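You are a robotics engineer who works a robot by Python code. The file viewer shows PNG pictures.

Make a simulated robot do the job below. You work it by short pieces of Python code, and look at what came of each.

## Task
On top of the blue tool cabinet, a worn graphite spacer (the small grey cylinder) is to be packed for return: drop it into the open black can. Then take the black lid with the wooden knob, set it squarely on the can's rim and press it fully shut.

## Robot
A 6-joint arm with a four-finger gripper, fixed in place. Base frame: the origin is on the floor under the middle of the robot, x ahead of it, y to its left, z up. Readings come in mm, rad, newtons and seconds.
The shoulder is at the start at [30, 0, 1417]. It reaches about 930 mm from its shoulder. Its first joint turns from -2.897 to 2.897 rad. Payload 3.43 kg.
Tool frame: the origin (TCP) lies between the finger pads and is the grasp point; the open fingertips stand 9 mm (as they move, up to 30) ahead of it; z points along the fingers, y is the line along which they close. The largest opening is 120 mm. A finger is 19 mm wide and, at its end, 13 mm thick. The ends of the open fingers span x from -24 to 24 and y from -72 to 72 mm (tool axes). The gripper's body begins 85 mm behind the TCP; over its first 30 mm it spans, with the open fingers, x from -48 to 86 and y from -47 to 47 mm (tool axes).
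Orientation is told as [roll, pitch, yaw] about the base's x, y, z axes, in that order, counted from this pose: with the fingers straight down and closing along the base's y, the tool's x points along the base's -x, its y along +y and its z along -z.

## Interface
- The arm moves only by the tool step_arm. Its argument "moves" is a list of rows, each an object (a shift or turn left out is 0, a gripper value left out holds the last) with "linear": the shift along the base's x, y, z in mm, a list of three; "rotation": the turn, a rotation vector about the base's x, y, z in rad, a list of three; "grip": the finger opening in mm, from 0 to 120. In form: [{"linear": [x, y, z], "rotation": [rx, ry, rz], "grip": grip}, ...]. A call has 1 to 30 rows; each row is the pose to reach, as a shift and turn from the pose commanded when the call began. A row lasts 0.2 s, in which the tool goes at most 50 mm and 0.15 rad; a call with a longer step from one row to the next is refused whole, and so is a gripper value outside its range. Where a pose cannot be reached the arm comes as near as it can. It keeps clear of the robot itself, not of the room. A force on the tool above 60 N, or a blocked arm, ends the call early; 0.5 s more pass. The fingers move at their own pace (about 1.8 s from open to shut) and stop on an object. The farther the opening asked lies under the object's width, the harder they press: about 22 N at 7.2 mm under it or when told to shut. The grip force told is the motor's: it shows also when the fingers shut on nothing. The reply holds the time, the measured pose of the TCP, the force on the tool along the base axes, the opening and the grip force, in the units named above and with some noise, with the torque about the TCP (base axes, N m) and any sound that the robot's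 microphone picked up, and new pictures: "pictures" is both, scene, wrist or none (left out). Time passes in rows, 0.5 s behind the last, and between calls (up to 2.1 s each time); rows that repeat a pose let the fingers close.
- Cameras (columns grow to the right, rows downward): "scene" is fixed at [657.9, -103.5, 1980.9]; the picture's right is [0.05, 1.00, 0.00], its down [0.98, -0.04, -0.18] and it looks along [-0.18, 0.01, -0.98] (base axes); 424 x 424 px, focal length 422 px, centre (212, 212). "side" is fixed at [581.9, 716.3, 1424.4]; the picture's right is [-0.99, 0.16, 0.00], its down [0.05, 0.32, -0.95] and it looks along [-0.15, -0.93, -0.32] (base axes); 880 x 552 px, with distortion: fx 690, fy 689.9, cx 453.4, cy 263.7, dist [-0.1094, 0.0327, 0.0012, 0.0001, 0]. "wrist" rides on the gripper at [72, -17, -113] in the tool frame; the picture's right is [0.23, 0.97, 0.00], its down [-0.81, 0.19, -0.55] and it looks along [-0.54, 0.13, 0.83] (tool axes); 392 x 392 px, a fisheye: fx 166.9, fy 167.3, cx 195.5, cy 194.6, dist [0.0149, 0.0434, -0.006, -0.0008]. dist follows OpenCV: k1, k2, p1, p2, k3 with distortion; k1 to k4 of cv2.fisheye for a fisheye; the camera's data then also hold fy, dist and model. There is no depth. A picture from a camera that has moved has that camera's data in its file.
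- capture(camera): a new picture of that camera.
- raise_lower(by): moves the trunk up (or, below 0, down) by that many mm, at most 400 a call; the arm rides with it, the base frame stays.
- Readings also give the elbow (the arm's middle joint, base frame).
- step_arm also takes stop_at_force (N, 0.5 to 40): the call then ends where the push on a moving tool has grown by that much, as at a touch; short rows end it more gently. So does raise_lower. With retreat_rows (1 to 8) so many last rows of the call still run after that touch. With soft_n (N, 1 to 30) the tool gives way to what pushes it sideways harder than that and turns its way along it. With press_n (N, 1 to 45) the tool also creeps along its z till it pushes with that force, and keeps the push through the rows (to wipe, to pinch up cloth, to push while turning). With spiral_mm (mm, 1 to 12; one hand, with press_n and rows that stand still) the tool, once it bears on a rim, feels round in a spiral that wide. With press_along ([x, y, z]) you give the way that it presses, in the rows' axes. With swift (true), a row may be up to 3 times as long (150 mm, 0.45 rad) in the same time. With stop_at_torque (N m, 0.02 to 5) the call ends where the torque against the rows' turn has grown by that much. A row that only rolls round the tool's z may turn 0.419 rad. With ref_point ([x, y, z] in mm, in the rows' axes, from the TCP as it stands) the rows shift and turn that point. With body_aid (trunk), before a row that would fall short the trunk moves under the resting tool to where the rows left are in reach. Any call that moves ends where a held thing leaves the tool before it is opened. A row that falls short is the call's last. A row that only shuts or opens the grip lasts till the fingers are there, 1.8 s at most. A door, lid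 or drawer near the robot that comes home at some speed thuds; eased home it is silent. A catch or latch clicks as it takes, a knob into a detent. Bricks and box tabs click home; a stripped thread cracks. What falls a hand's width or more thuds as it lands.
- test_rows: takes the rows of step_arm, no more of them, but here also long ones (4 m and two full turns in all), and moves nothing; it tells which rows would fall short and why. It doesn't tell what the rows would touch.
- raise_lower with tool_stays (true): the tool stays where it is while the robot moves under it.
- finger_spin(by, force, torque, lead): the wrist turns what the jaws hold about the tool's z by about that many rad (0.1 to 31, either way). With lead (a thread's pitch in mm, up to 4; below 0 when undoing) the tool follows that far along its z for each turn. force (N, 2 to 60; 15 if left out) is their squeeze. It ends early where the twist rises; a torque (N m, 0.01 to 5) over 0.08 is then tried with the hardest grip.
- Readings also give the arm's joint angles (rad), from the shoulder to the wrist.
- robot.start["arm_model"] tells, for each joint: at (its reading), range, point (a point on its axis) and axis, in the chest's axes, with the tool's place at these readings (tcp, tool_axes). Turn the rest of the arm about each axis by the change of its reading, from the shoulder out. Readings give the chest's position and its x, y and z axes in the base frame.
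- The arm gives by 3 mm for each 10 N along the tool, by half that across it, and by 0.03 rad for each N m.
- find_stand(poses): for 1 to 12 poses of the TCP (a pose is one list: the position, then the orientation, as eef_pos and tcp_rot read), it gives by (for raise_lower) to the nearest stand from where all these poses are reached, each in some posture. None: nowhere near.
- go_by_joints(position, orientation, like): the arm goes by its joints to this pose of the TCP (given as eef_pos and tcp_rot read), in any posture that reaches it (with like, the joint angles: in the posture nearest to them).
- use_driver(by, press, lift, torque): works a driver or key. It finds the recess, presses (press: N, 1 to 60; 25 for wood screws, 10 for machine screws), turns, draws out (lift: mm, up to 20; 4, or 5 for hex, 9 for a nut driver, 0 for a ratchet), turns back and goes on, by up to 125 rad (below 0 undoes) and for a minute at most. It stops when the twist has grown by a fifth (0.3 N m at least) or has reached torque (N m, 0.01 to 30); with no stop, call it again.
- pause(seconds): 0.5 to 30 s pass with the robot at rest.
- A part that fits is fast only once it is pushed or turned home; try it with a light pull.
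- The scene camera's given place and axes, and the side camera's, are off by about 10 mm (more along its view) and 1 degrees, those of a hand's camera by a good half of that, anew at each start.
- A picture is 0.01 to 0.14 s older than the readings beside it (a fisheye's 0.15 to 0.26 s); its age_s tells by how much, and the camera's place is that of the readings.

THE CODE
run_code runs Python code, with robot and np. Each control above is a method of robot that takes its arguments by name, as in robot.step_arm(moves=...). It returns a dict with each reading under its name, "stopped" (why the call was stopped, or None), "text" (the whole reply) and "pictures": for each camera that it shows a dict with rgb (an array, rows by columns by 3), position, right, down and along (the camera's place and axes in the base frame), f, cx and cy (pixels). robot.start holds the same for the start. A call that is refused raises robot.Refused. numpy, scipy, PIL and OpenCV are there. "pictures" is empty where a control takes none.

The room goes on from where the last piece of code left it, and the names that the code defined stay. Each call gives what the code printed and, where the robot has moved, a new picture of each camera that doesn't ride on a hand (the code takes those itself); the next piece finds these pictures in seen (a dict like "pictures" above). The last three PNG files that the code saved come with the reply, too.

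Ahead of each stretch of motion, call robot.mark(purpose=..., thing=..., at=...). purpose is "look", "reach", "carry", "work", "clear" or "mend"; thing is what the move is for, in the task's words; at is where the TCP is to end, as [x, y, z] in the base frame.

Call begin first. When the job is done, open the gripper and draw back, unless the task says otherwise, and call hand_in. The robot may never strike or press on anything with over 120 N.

Request:
begin()

```text
The code runs in /workdir/runs/start0.
clock: 0.0
eef_pos: [407.0, -356.9, 1285.8]
tcp_rot: [-0.003, 0.002, 0.0]
force: [0.6, -0.5, -0.4]
wrist_torque: [0.02, 0.01, -0.02]
width: 119.7
grasp_force: 0.0
joint angles: [0.759, 0.597, 0.0, 1.576, 0.0, 0.969, -0.759]
elbow: [196.5, -156.0, 1687.1]
trunk travel left (down, up): [-328.0, 112.0]
chest position: [-0.1, -0.1, 1419.1]
chest axes: [[1.0, 0.0, 0.0], [0.0, 1.0, 0.0], [0.0, 0.0, 1.0]]
at 0 s; pictures: scene, side
```

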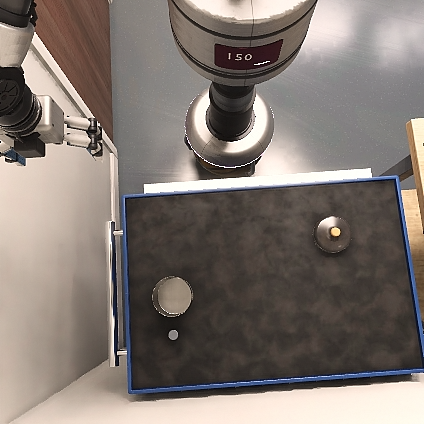

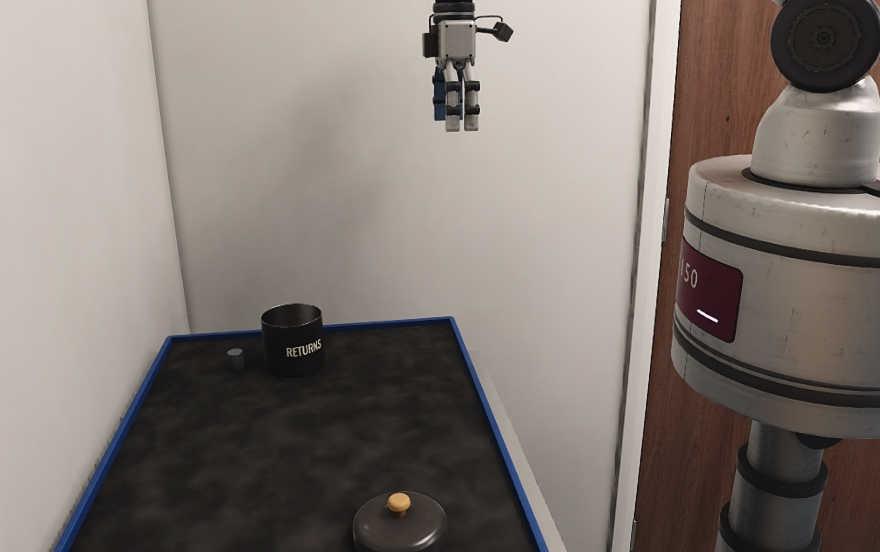

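```python
import numpy as np, cv2
from PIL import Image
s=robot.start
for k,v in s.items():
    if k not in('pictures',): print(k, v)
for c,p in s['pictures'].items():
    print(c,{k:v for k,v in p.items() if k!='rgb'})
def crop(p,x0,y0,x1,y1,sc,name,gam=1.0):
    im=p['rgb'][y0:y1,x0:x1]
    im=(255*(im/255.)**gam).astype(np.uint8)
    im=cv2.resize(im,None,fx=sc,fy=sc,interpolation=cv2.INTER_CUBIC)
    Image.fromarray(im).save(name)
w=robot.capture(camera='wrist')
print(w.keys())
pw=w['pictures']['wrist']
print({k:v for k,v in pw.items() if k!='rgb'})
crop(pw,0,0,392,392,2,'w.png')
crop(s['pictures']['scene'],110,160,424,424,4,'a.png',0.7)
crop(s['pictures']['side'],200,280,480,552,4,'b.png',0.7)
```

```text
stopped None
text clock: 0.0
eef_pos: [407.0, -356.9, 1285.8]
tcp_rot: [-0.003, 0.002, 0.0]
force: [0.6, -0.5, -0.4]
wrist_torque: [0.02, 0.01, -0.02]
width: 119.7
grasp_force: 0.0
joint angles: [0.759, 0.597, 0.0, 1.576, 0.0, 0.969, -0.759]
elbow: [196.5, -156.0, 1687.1]
trunk travel left (down, up): [-328.0, 112.0]
chest position: [-0.1, -0.1, 1419.1]
chest axes: [[1.0, 0.0, 0.0], [0.0, 1.0, 0.0], [0.0, 0.0, 1.0]]
clock 0.0
eef_pos [407.0, -356.9, 1285.8]
tcp_rot [-0.003, 0.002, 0.0]
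force [0.6, -0.5, -0.4]
wrist_torque [0.02, 0.01, -0.02]
width 119.7
grasp_force 0.0
joint angles [0.759, 0.597, 0.0, 1.576, 0.0, 0.969, -0.759]
elbow [196.5, -156.0, 1687.1]
trunk travel left (down, up) [-328.0, 112.0]
chest position [-0.1, -0.1, 1419.1]
chest axes [[1.0, 0.0, 0.0], [0.0, 1.0, 0.0], [0.0, 0.0, 1.0]]
arm_model {'at': [0.75887, 0.59708, 0.0, 1.57551, 0.0, 0.96901, -0.75887], 'range': [[-2.86234, 2.86234], [-1.46608, 2.05949], [0.0, 0.0], [0.03491, 2.56563], [-2.86234, 2.86234], [-2.00713, 2.00713], [-3.00197, 3.00197]], 'point': [[30.0, 0.0, -163.8], [30.0, 0.0, 0.0], [73.3, -41.0, 87.7], [196.5, -157.9, 271.6], [274.1, -231.5, 243.0], [406.9, -357.4, 117.4], [406.9, -357.4, 47.4]], 'axis': [[0.0, 0.0, -1.0], [0.6881, 0.7256, 0.0], [0.0, 0.0, 0.0], [0.6881, 0.7256, 0.0], [0.5982, -0.5673, -0.566], [0.6881, 0.7256, -0.0001], [0.0, -0.0001, -1.0]], 'slides': [False, False, False, False, False, False, False], 'tcp': [406.9, -357.5, -130.6], 'tool_axes': [[-1.0, 0.0, 0.0], [0.0, 1.0, -0.0001], [0.0, -0.0001, -1.0]]}
scene {'position': array([ 657.9, -103.5, 1980.9]), 'right': array([0.0452, 0.999 , 0.    ]), 'down': array([ 0.9823, -0.0444, -0.1817]), 'along': array([-0.1816,  0.0082, -0.9833]), 'f': 422.5, 'cx': 212.0, 'cy': 212.0, 'age_s': 0.098}
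wrist {'position': array([ 336.2, -372.8, 1398.3]), 'right': array([-0.23  ,  0.9731,  0.0023]), 'down': array([0.8104, 0.1902, 0.5542]), 'along': array([ 0.5389,  0.1294, -0.8324]), 'f': 166.9, 'cx': 195.5, 'cy': 194.6, 'fy': 167.3, 'dist': array([ 0.0149,  0.0434, -0.006 , -0.0008]), 'model': 'fisheye', 'age_s': 0.179}
side {'position': array([ 581.9,  716.3, 1424.4]), 'right': array([-0.9876,  0.1567,  0.    ]), 'down': array([ 0.0505,  0.3183, -0.9466]), 'along': array([-0.1483, -0.9349, -0.3223]), 'f': 690.0, 'cx': 453.4, 'cy': 263.7, 'fy': 689.9, 'dist': array([-1.094e-01,  3.270e-02,  1.200e-03,  1.000e-04,  0.000e+00]), 'model': 'radial', 'age_s': 0.096}
dict_keys(['stopped', 'text', 'taken', 'pictures'])
{'position': array([ 336.2, -372.8, 1398.3]), 'right': array([-0.23  ,  0.9731,  0.0023]), 'down': array([0.8104, 0.1902, 0.5542]), 'along': array([ 0.5389,  0.1294, -0.8324]), 'f': 166.9, 'cx': 195.5, 'cy': 194.6, 'fy': 167.3, 'dist': array([ 0.0149,  0.0434, -0.006 , -0.0008]), 'model': 'fisheye', 'age_s': 0.179}
at 0 s; pictures: w.png, a.png, b.png
```

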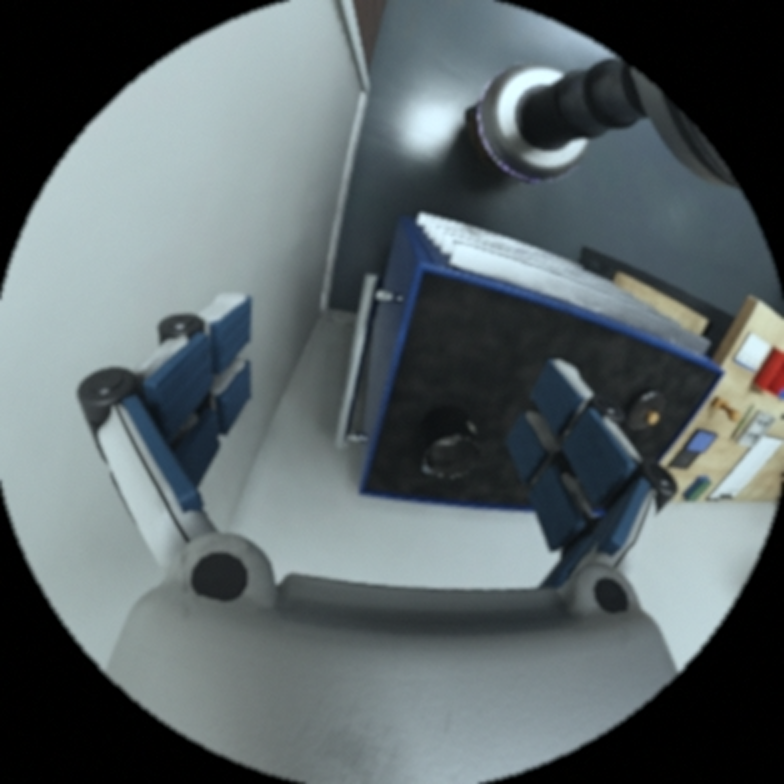

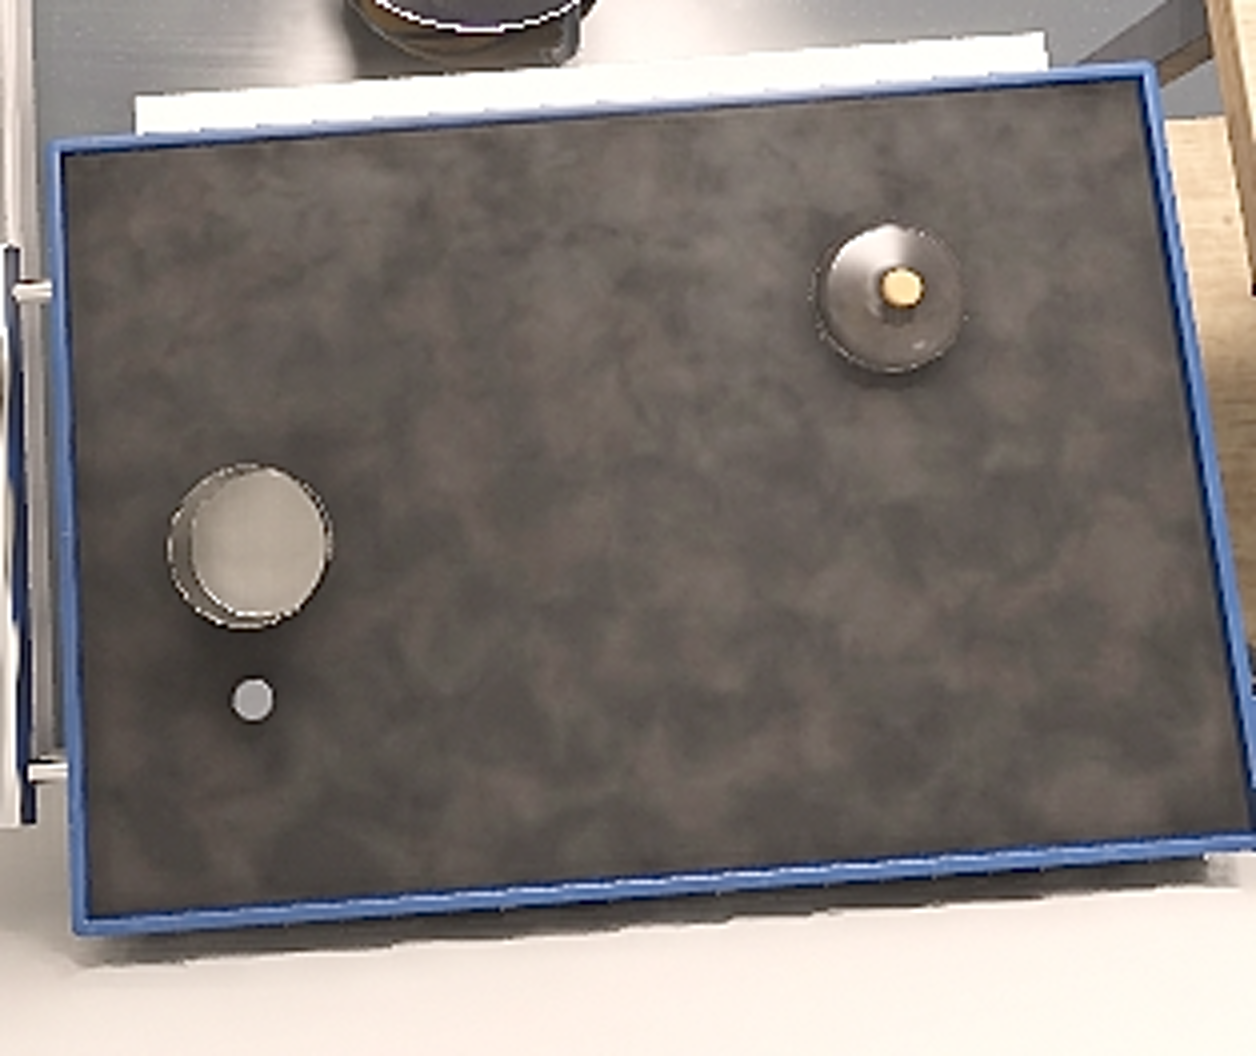

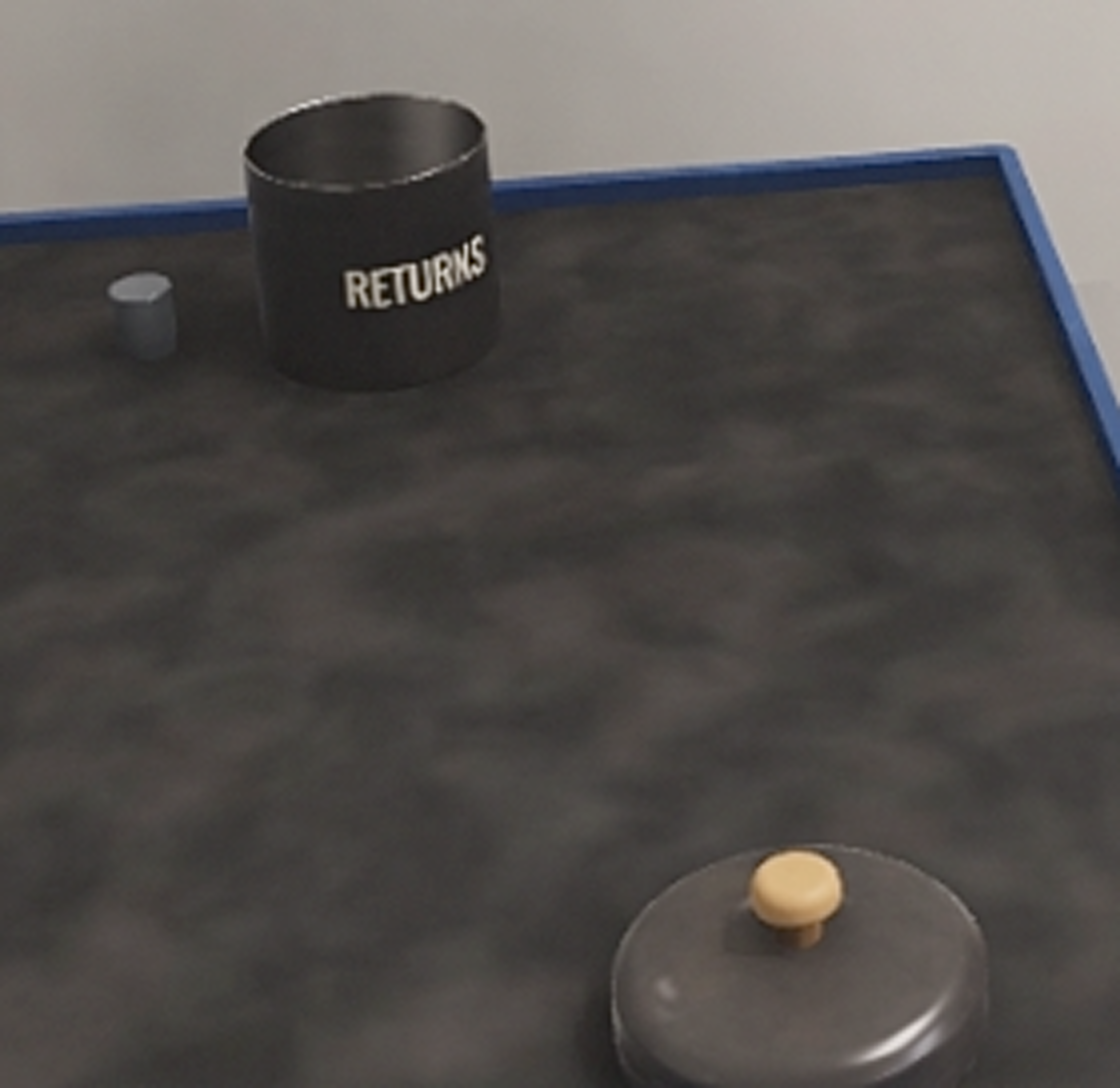

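```python
def avgcap(c,n=8):
    ims=[];ps=[]
    for i in range(n):
        p=robot.capture(camera=c)['pictures'][c]; ims.append(p['rgb'].astype(float)); ps.append(p)
    q=dict(p); q['rgbf']=np.mean(ims,0); q['rgb']=np.clip(q['rgbf']+.5,0,255).astype(np.uint8)
    for k in('position','right','down','along'): q[k]=np.mean([x[k] for x in ps],0)
    return q
def Kof(p): return np.array([[p['f'],0,p['cx']],[0,p.get('fy',p['f']),p['cy']],[0,0,1.]])
def Rof(p):
    R=np.array([p['right'],p['down'],p['along']],float); u,_,vt=np.linalg.svd(R); return u@vt
def ray(p,uv):
    uv=np.array(uv,float).reshape(-1,1,2);K=Kof(p)
    m=p.get('model')
    if m=='fisheye': n=cv2.fisheye.undistortPoints(uv,K,np.array(p['dist'],float))
    elif m=='radial': n=cv2.undistortPoints(uv,K,np.array(p['dist'],float))
    else: n=cv2.undistortPoints(uv,K,None)
    n=n.reshape(-1,2); d=np.c_[n,np.ones(len(n))]@Rof(p)
    return d/np.linalg.norm(d,axis=1)[:,None]
def proj(p,X):
    X=np.array(X,float).reshape(-1,3); c=(X-p['position'])@Rof(p).T;K=Kof(p);m=p.get('model')
    z=np.zeros(3)
    if m=='fisheye':
        r=np.hypot(c[:,0],c[:,1]); th=np.arctan2(r,c[:,2]);k=p['dist']
        td=th*(1+k[0]*th**2+k[1]*th**4+k[2]*th**6+k[3]*th**8)
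        return np.c_[K[0,0]*td*c[:,0]/r+K[0,2],K[1,1]*td*c[:,1]/r+K[1,2]]
    return cv2.projectPoints(c.reshape(-1,1,3),z,z,K,np.array(p['dist'],float) if m=='radial' else None)[0].reshape(-1,2)
def tri(obs):
    A=np.zeros((3,3));b=np.zeros(3)
    for p,uv in obs:
        d=ray(p,uv)[0];M=np.eye(3)-np.outer(d,d);A+=M;b+=M@p['position']
    X=np.linalg.solve(A,b)
    return X,[np.round(proj(p,X)[0]-uv,1) for p,uv in obs]
def onz(p,uv,z):
    d=ray(p,uv); return p['position']+d*((z-p['position'][2])/d[:,2])[:,None]
def zoom(p,x0,y0,x1,y1,sc,name=None,gam=0.7,pts=None,grid=10,gain=1.0):
    im=p.get('rgbf',p['rgb'])[y0:y1,x0:x1].astype(np.float32)
    im=cv2.resize(im,None,fx=sc,fy=sc,interpolation=cv2.INTER_CUBIC)
    im=(255*np.clip(gain*im/255.,0,1)**gam).astype(np.uint8).copy()
    if grid:
        for x in range((x0//grid+1)*grid,x1,grid):
            X=int((x-x0+.5)*sc); cv2.line(im,(X,0),(X,8),(255,255,0),1); cv2.putText(im,str(x),(X-12,20),0,.4,(255,255,0),1)
        for y in range((y0//grid+1)*grid,y1,grid):
            Y=int((y-y0+.5)*sc); cv2.line(im,(0,Y),(8,Y),(255,255,0),1); cv2.putText(im,str(y),(10,Y+4),0,.4,(255,255,0),1)
    if pts is not None:
        for u,v in np.array(pts).reshape(-1,2):
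            cv2.circle(im,(int(round((u-x0+.5)*sc-.5)),int(round((v-y0+.5)*sc-.5))),1,(255,0,0),-1)
    if name: Image.fromarray(im).save(name)
    return im
S0=avgcap('scene');D0=avgcap('side');W0=avgcap('wrist')
a=zoom(S0,140,265,210,350,9); b=zoom(S0,298,195,368,280,9)
Image.fromarray(np.hstack([a,b])).save('a.png')
zoom(D0,215,290,340,390,10,'b.png')
zoom(D0,340,475,460,552,10,'c.png')
print('spacer',tri([(S0,(172.8,334.5)),(D0,(234.6,351.6))]))
print('can',tri([(S0,(172,296)),(D0,(291,315))]))
print('knob',tri([(S0,(335.3,231.2)),(D0,(398.8,499))]))
print('c1',tri([(S0,(122,195)),(D0,(453,316.5)),(W0,(211,131))]))
print('c2',tri([(S0,(128,393)),(D0,(168,336)),(W0,(180,246))]))
```

```text
spacer (array([ 751.74353005, -196.20190615,  995.04803863]), [array([-0. , -0.2]), array([-0.3,  0. ])])
can (array([ 666.98747696, -190.53017836, 1048.50801242]), [array([0. , 0.2]), array([ 0.3, -0. ])])
knob (array([ 543.30085402,  186.55566694, 1014.70690055]), [array([0.2, 2.6]), array([ 6.3, -1.3])])
c1 (array([ 417.62765838, -313.28843449,  976.15717148]), [array([-0.4, -1.1]), array([1., 1.]), array([-0.4,  1.5])])
c2 (array([ 873.27230543, -307.10825124,  972.36618838]), [array([-2. , -1.5]), array([-0.8,  2.5]), array([0.5, 1.1])])
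at 0 s; pictures: a.png, b.png, c.png
```

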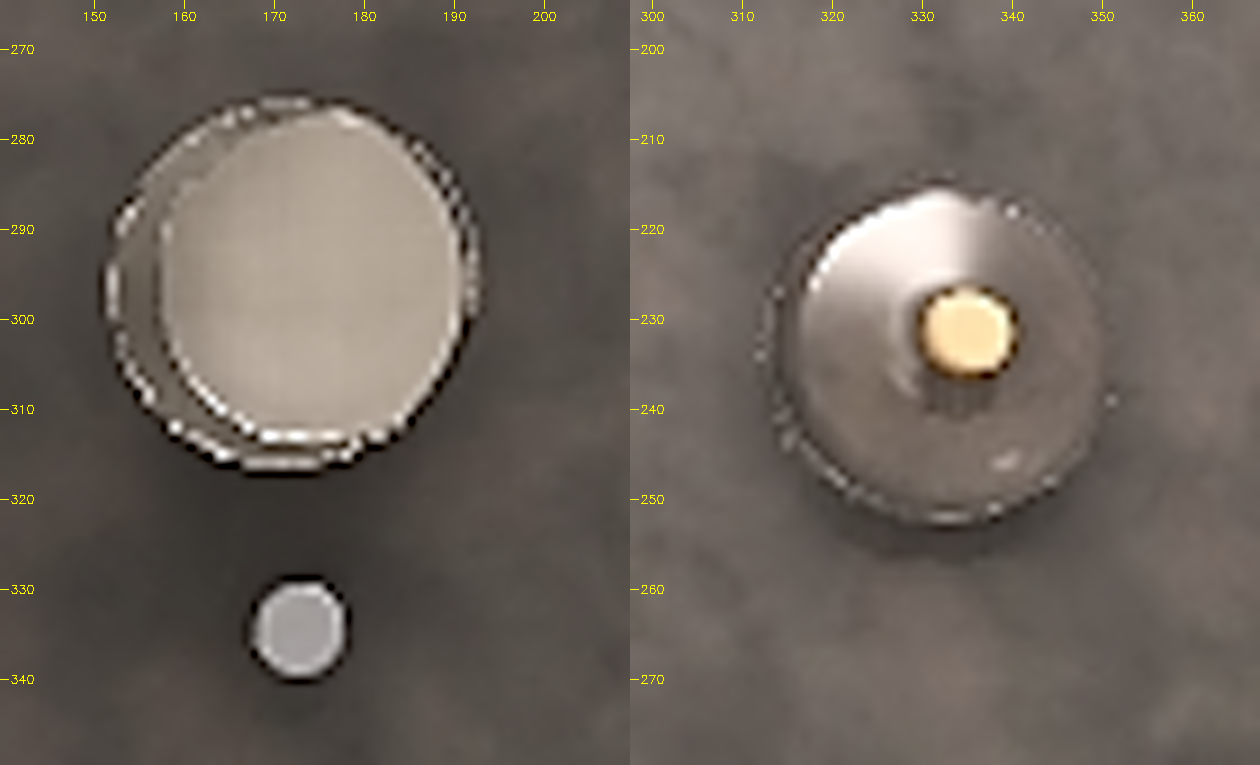

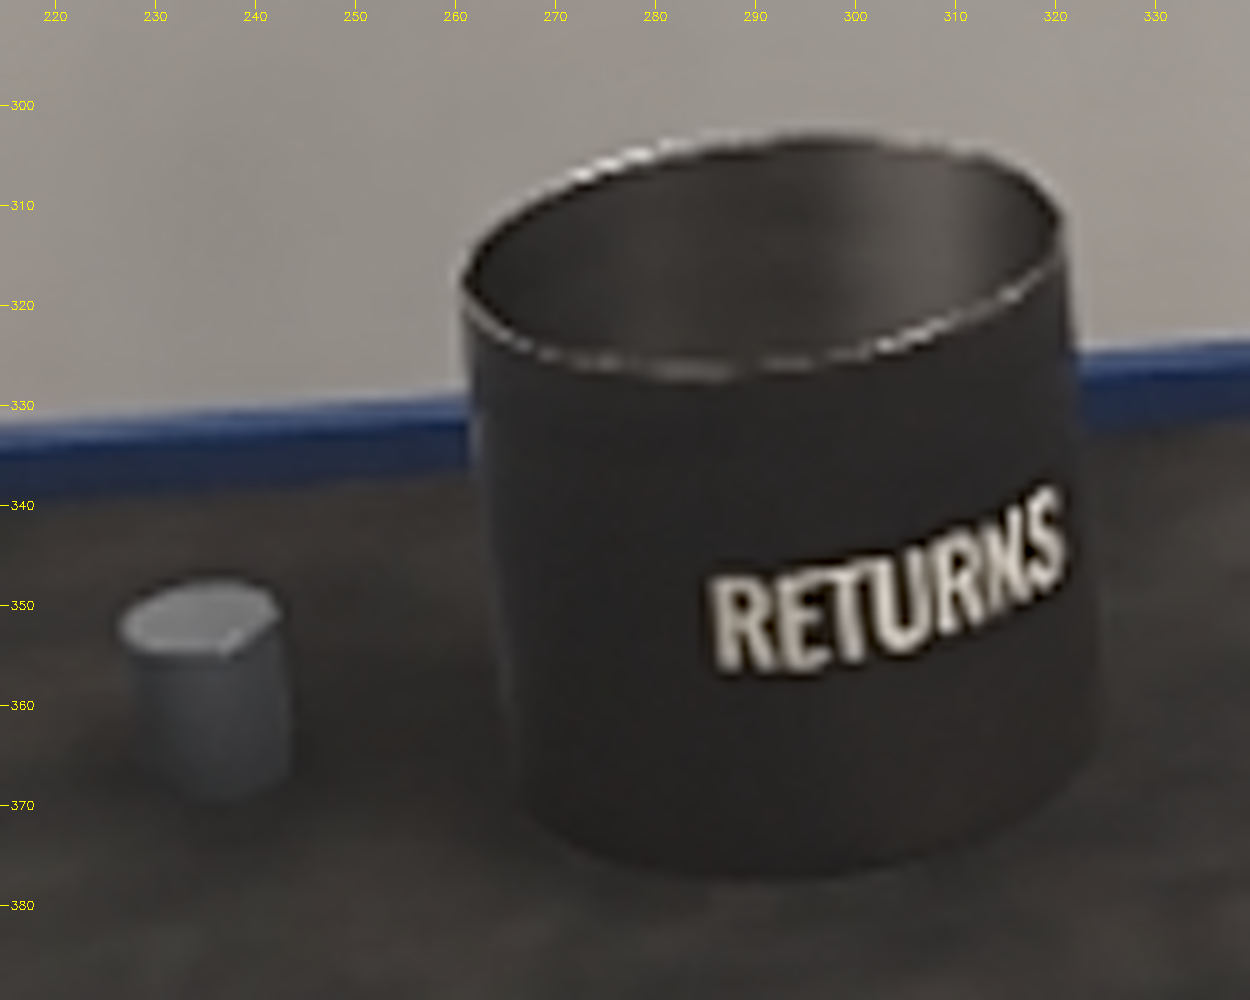

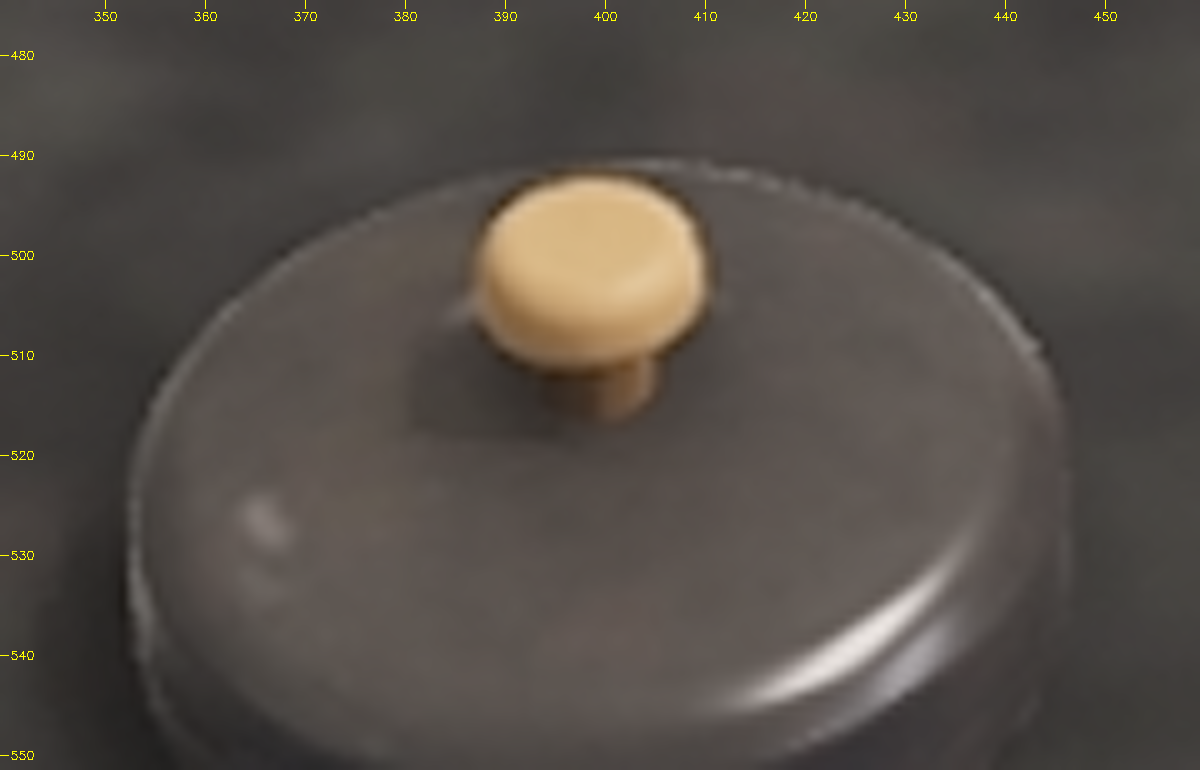

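```python
from scipy.spatial.transform import Rotation as Rot
for t in (0,10,14,16,18,20,24):
  for yaw in (-15,-40):
    r=robot.find_stand(poses=[[752-20*np.sin(np.radians(t))*np.cos(np.radians(yaw)),-196-20*np.sin(np.radians(t))*np.sin(np.radians(yaw)),1005,0,-np.radians(t),np.radians(yaw)]])
    print(t,yaw,r['text'] if isinstance(r,dict) else r)
for x in (667,675,682,690):
    print(x,robot.find_stand(poses=[[x,-190,1090,0,0,0],[x,-190,1130,0,0,0]])['text'])
zoom(D0,405,0,530,145,7,'a.png')
zoom(S0,0,80,120,180,9,'b.png')
```

```text
0 -15 by: None
0 -40 by: None
10 -15 by: None
10 -40 by: None
14 -15 by: None
14 -40 by: None
16 -15 by: None
16 -40 by: None
18 -15 by: None
18 -40 by: None
20 -15 by: None
20 -40 by: None
24 -15 by: -100.0
24 -40 by: None
667 by: None
675 by: None
682 by: None
690 by: None
at 0 s; pictures: scene, side, a.png, b.png
```

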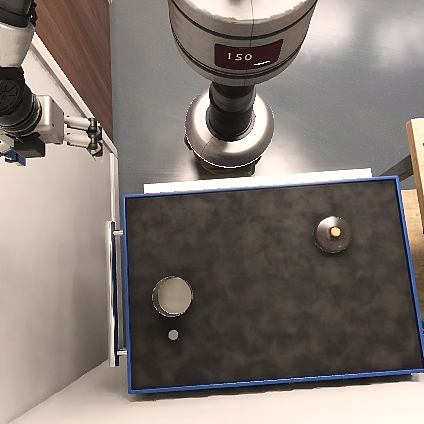

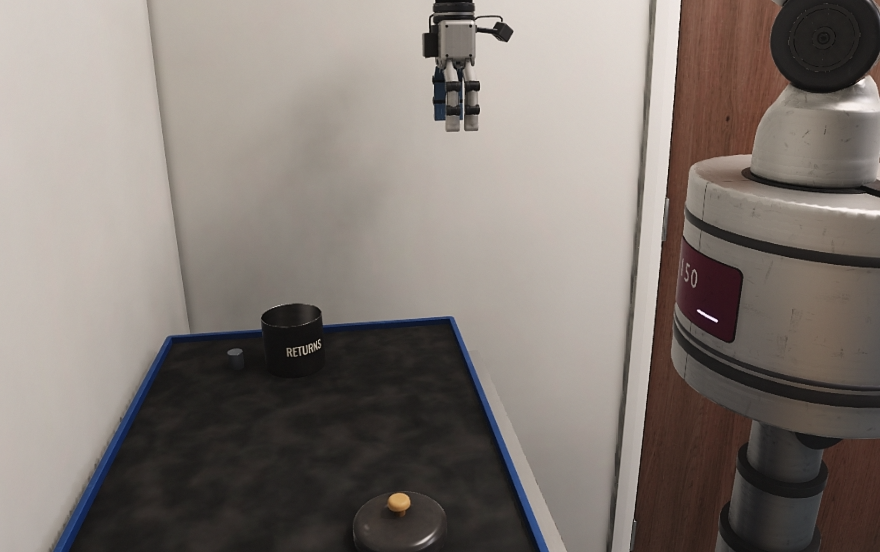

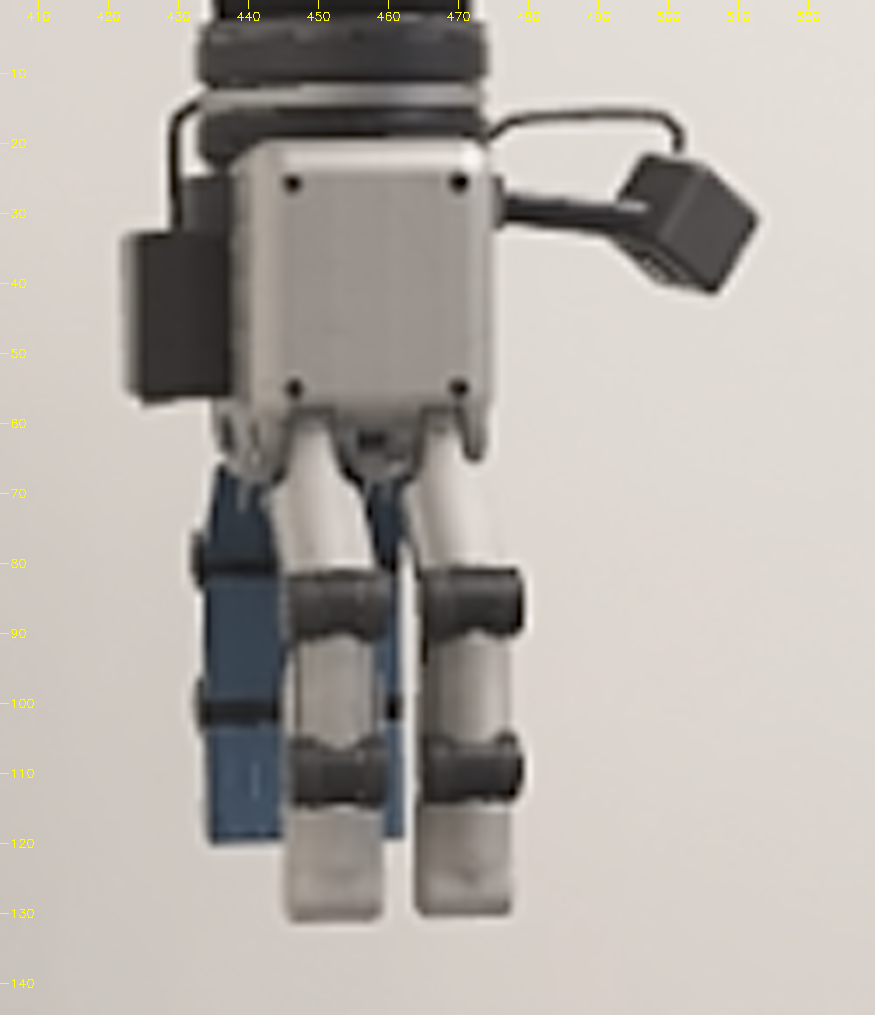

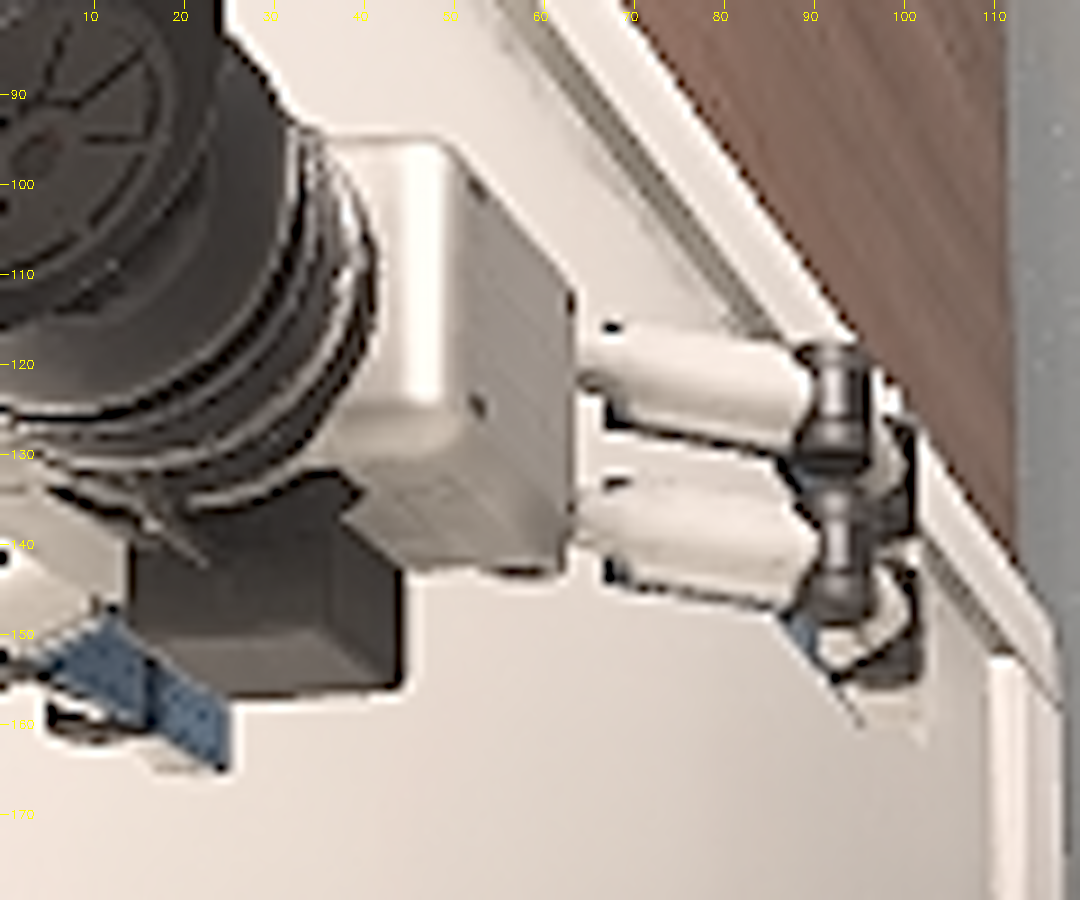

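```python
p0=np.array([406.9,-357.5,1286.0])
for x in (640,650,660,667,675,680,685,690,700):
    d=np.array([x,-190,1169])-p0
    r=robot.test_rows(moves=[{'linear':d.tolist()}])
    print(x,np.hypot(x-30,190).round(1),r['text'])
for x in (640,650,655,660,665,670):
    print(x,robot.find_stand(poses=[[x,-190,1090,0,0,0]])['text'])
```

```text
640 638.9 every row is in reach
650 648.5 every row is in reach
660 658.0 every row is in reach
667 664.7 every row is in reach
675 672.4 every row is in reach
680 677.2 every row is in reach
685 682.0 every row is in reach
690 686.8 every row is in reach
700 696.4 would fall short: row 1 (row 1: the arm is stretched; short by 18.0 mm and 0.0 rad; no clear posture reaches the last pose from here; it does with the tool turned by [0.0, -0.262, 0.0] rad about the base axes; with body_aid the robot looks for a place from which the rows are in reach)
640 by: 0.0
650 by: -100.0
655 by: None
660 by: None
665 by: None
670 by: None
at 0 s; pictures: scene, side
```

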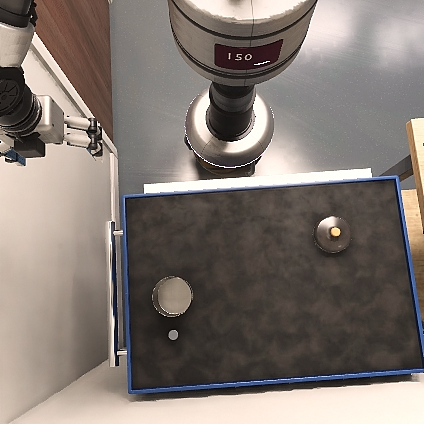

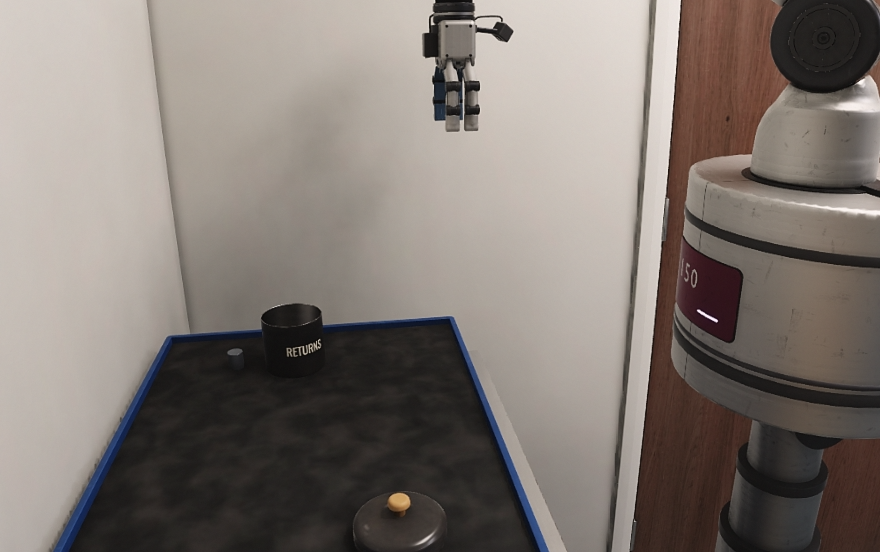

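```python
R0=np.diag([-1.,1,-1])
def Rtool(rpy): return Rot.from_euler('xyz',rpy).as_matrix()@R0
def t2b(pos,rpy,P): return np.array(pos)+np.array(P,float).reshape(-1,3)@Rtool(rpy).T
P=[[-24,72,9],[24,72,9],[-24,60,9],[24,60,9],[-24,-60,9],[24,-60,9],[72,-17,-113],[0,0,-178],[0,0,-248]]
B=t2b(s['eef_pos'],[0,0,0],P)
print(np.round(np.c_[P,proj(D0,B),proj(S0,B),proj(W0,B)],1))
print(proj(D0,[[30,0,1417],[30,70,1417],[0,0,1000],[0,0,800]]),proj(S0,[[0,0,0],[0,0,300],[0,0,1200]]),proj(W0,[[0,0,0],[0,0,300],[0,0,800]]))
zoom(W0,20,90,392,320,4,'w.png',pts=proj(W0,B[:6]),grid=20)
zoom(D0,405,0,530,145,7,'a.png',pts=proj(D0,B))
zoom(S0,0,80,120,180,9,'b.png',pts=proj(S0,B))
```

```text
[[ -24.    72.     9.   448.   136.3  101.5  161.9  257.   220.1]
 [  24.    72.     9.   480.2  135.6  101.6  135.6  278.6  180.4]
 [ -24.    60.     9.   446.8  135.1   94.6  162.2  246.9  218.4]
 [  24.    60.     9.   478.7  134.4   94.7  135.9  267.7  177.3]
 [ -24.   -60.     9.   436.1  124.8   25.1  165.2  125.5  195.8]
 [  24.   -60.     9.   464.8  124.2   26.1  138.8  126.7  146.3]
 [  72.   -17.  -113.   500.2   49.    20.7   78.    31.7    7.4]
 [   0.     0.  -178.   456.5    4.9    9.6  103.9  193.1  541.5]
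 [   0.     0.  -248.   456.5  -44.1  -19.3   77.4  194.1  582.7]]
[[832.78174835  45.97040762]
 [876.42527399  48.19708779]
 [800.52188497 372.26526767]
 [775.52390226 496.35288879]] [[227.05184874 152.58421503]
 [229.55569219 129.70771078]
 [247.04668482 -30.09971198]] [[251.71477883  68.65240406]
 [266.54473776  62.73936715]
 [318.12927416  45.23742425]]
at 0 s; pictures: w.png, a.png, b.png
```

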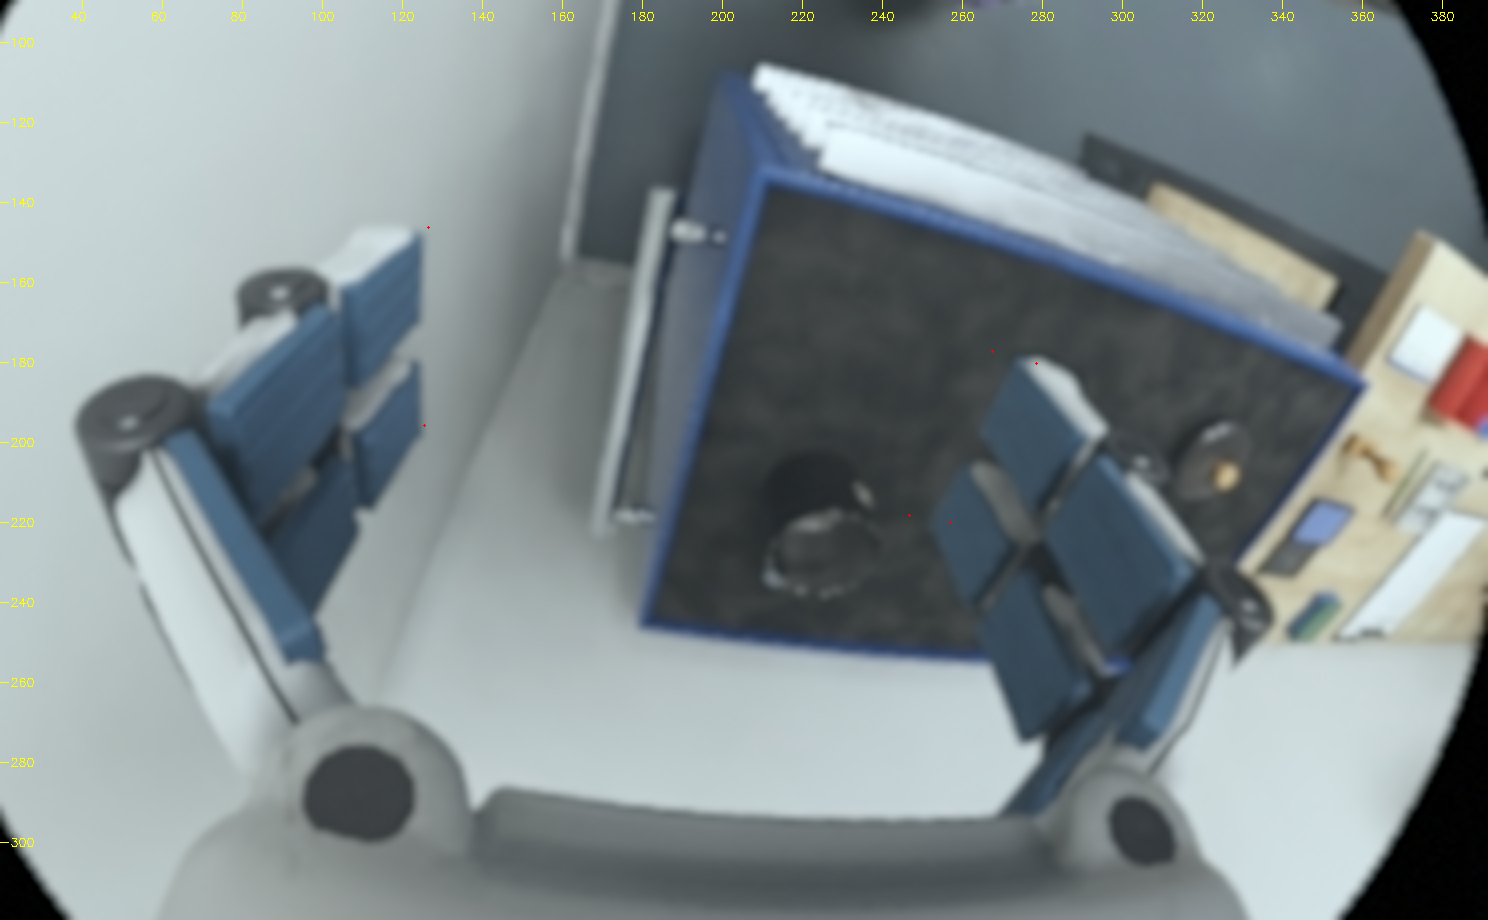

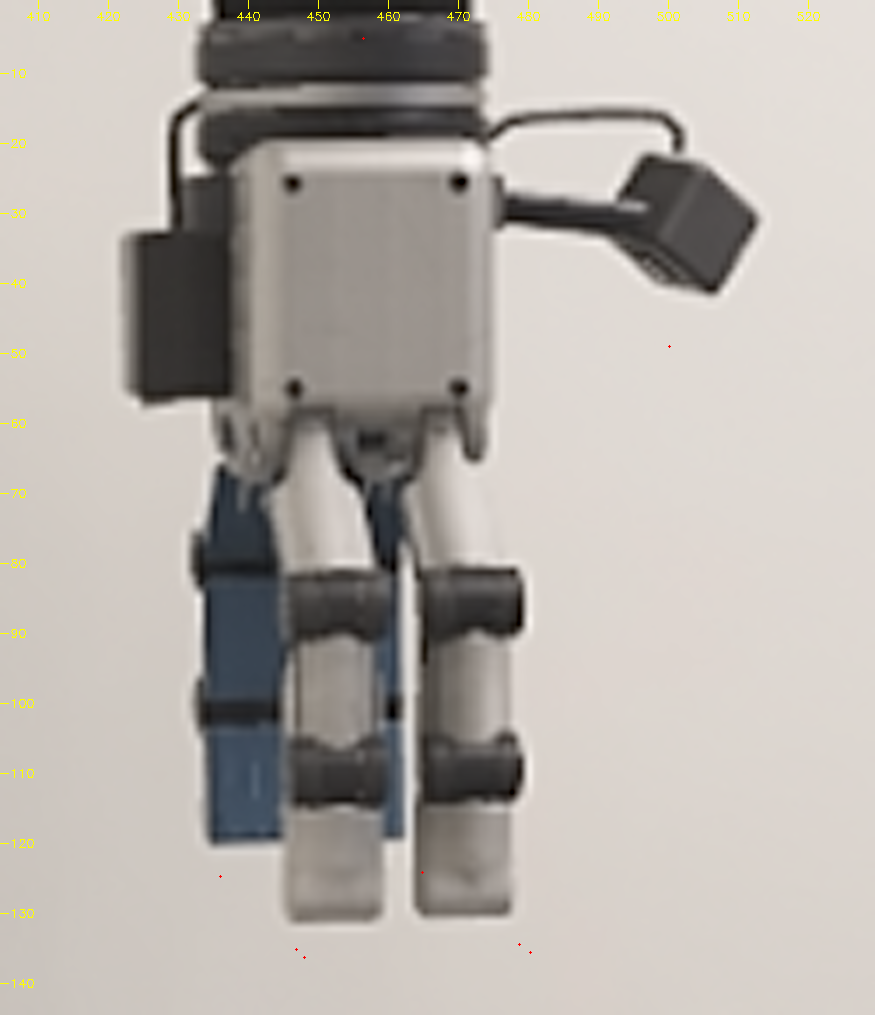

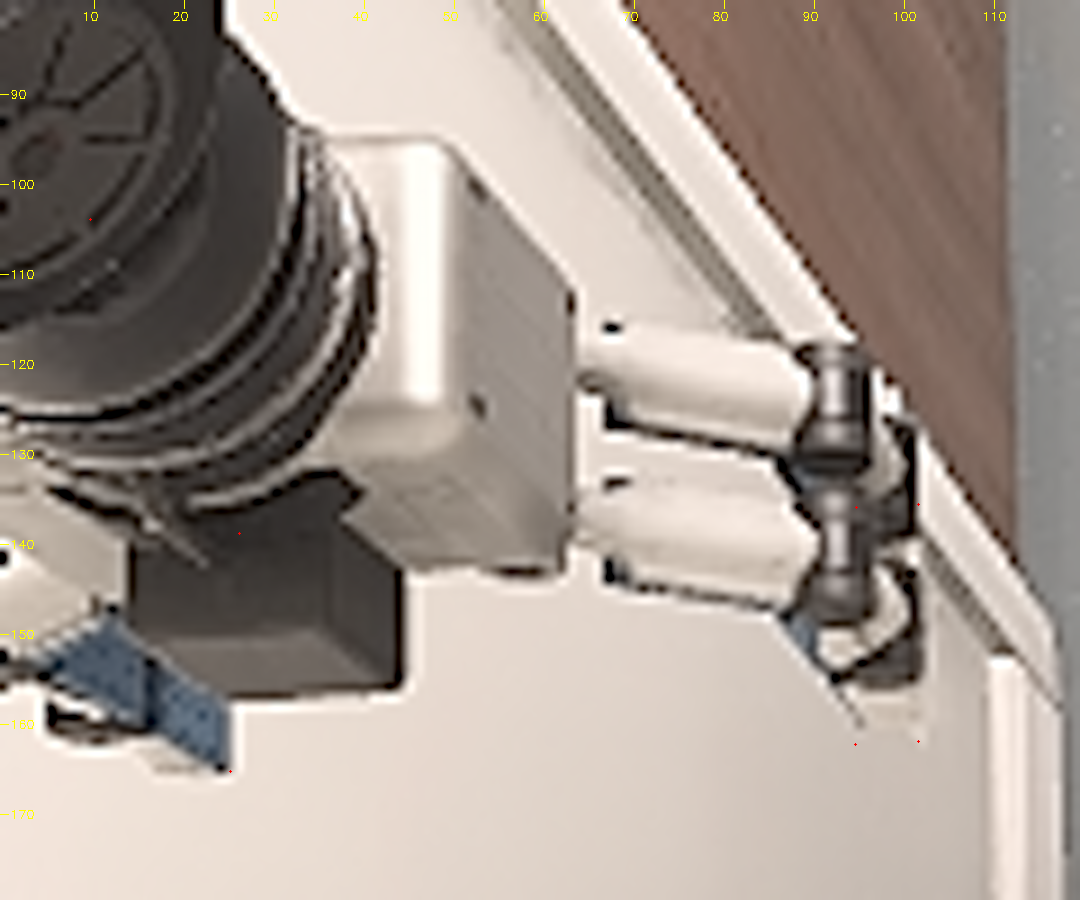

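```python
def tiles(lst,name,h=12,sc=14,gam=0.7,cols=4,mark=True):
    ims=[]
    for p,(u,v) in lst:
        q=dict(p); pad=40
        H,Wd=p['rgb'].shape[:2]
        x0=int(min(max(round(u)-h,0),Wd-2*h));y0=int(min(max(round(v)-h,0),H-2*h))
        ims.append(zoom(p,x0,y0,x0+2*h,y0+2*h,sc,gam=gam,pts=[(u,v)] if mark else None,grid=5))
    while len(ims)%cols: ims.append(ims[0]*0)
    Image.fromarray(np.vstack([np.hstack(ims[i:i+cols]) for i in range(0,len(ims),cols)])).save(name)
tiles([(S0,(121,195)),(S0,(128,393.5)),(S0,(398.5,175)),(S0,(335.1,231.4)),(D0,(453.5,316)),(D0,(168,335.5)),(W0,(210,130.5)),(W0,(179.5,246.5)),(W0,(361,185)),(W0,(326,208.5)),(W0,(125,147.5)),(W0,(125,197)),(W0,(274,179.5)),(W0,(252,220)),(W0,(125,169)),(W0,(124,179.5))],'a.png')
```

```text
at 0 s; pictures: a.png
```

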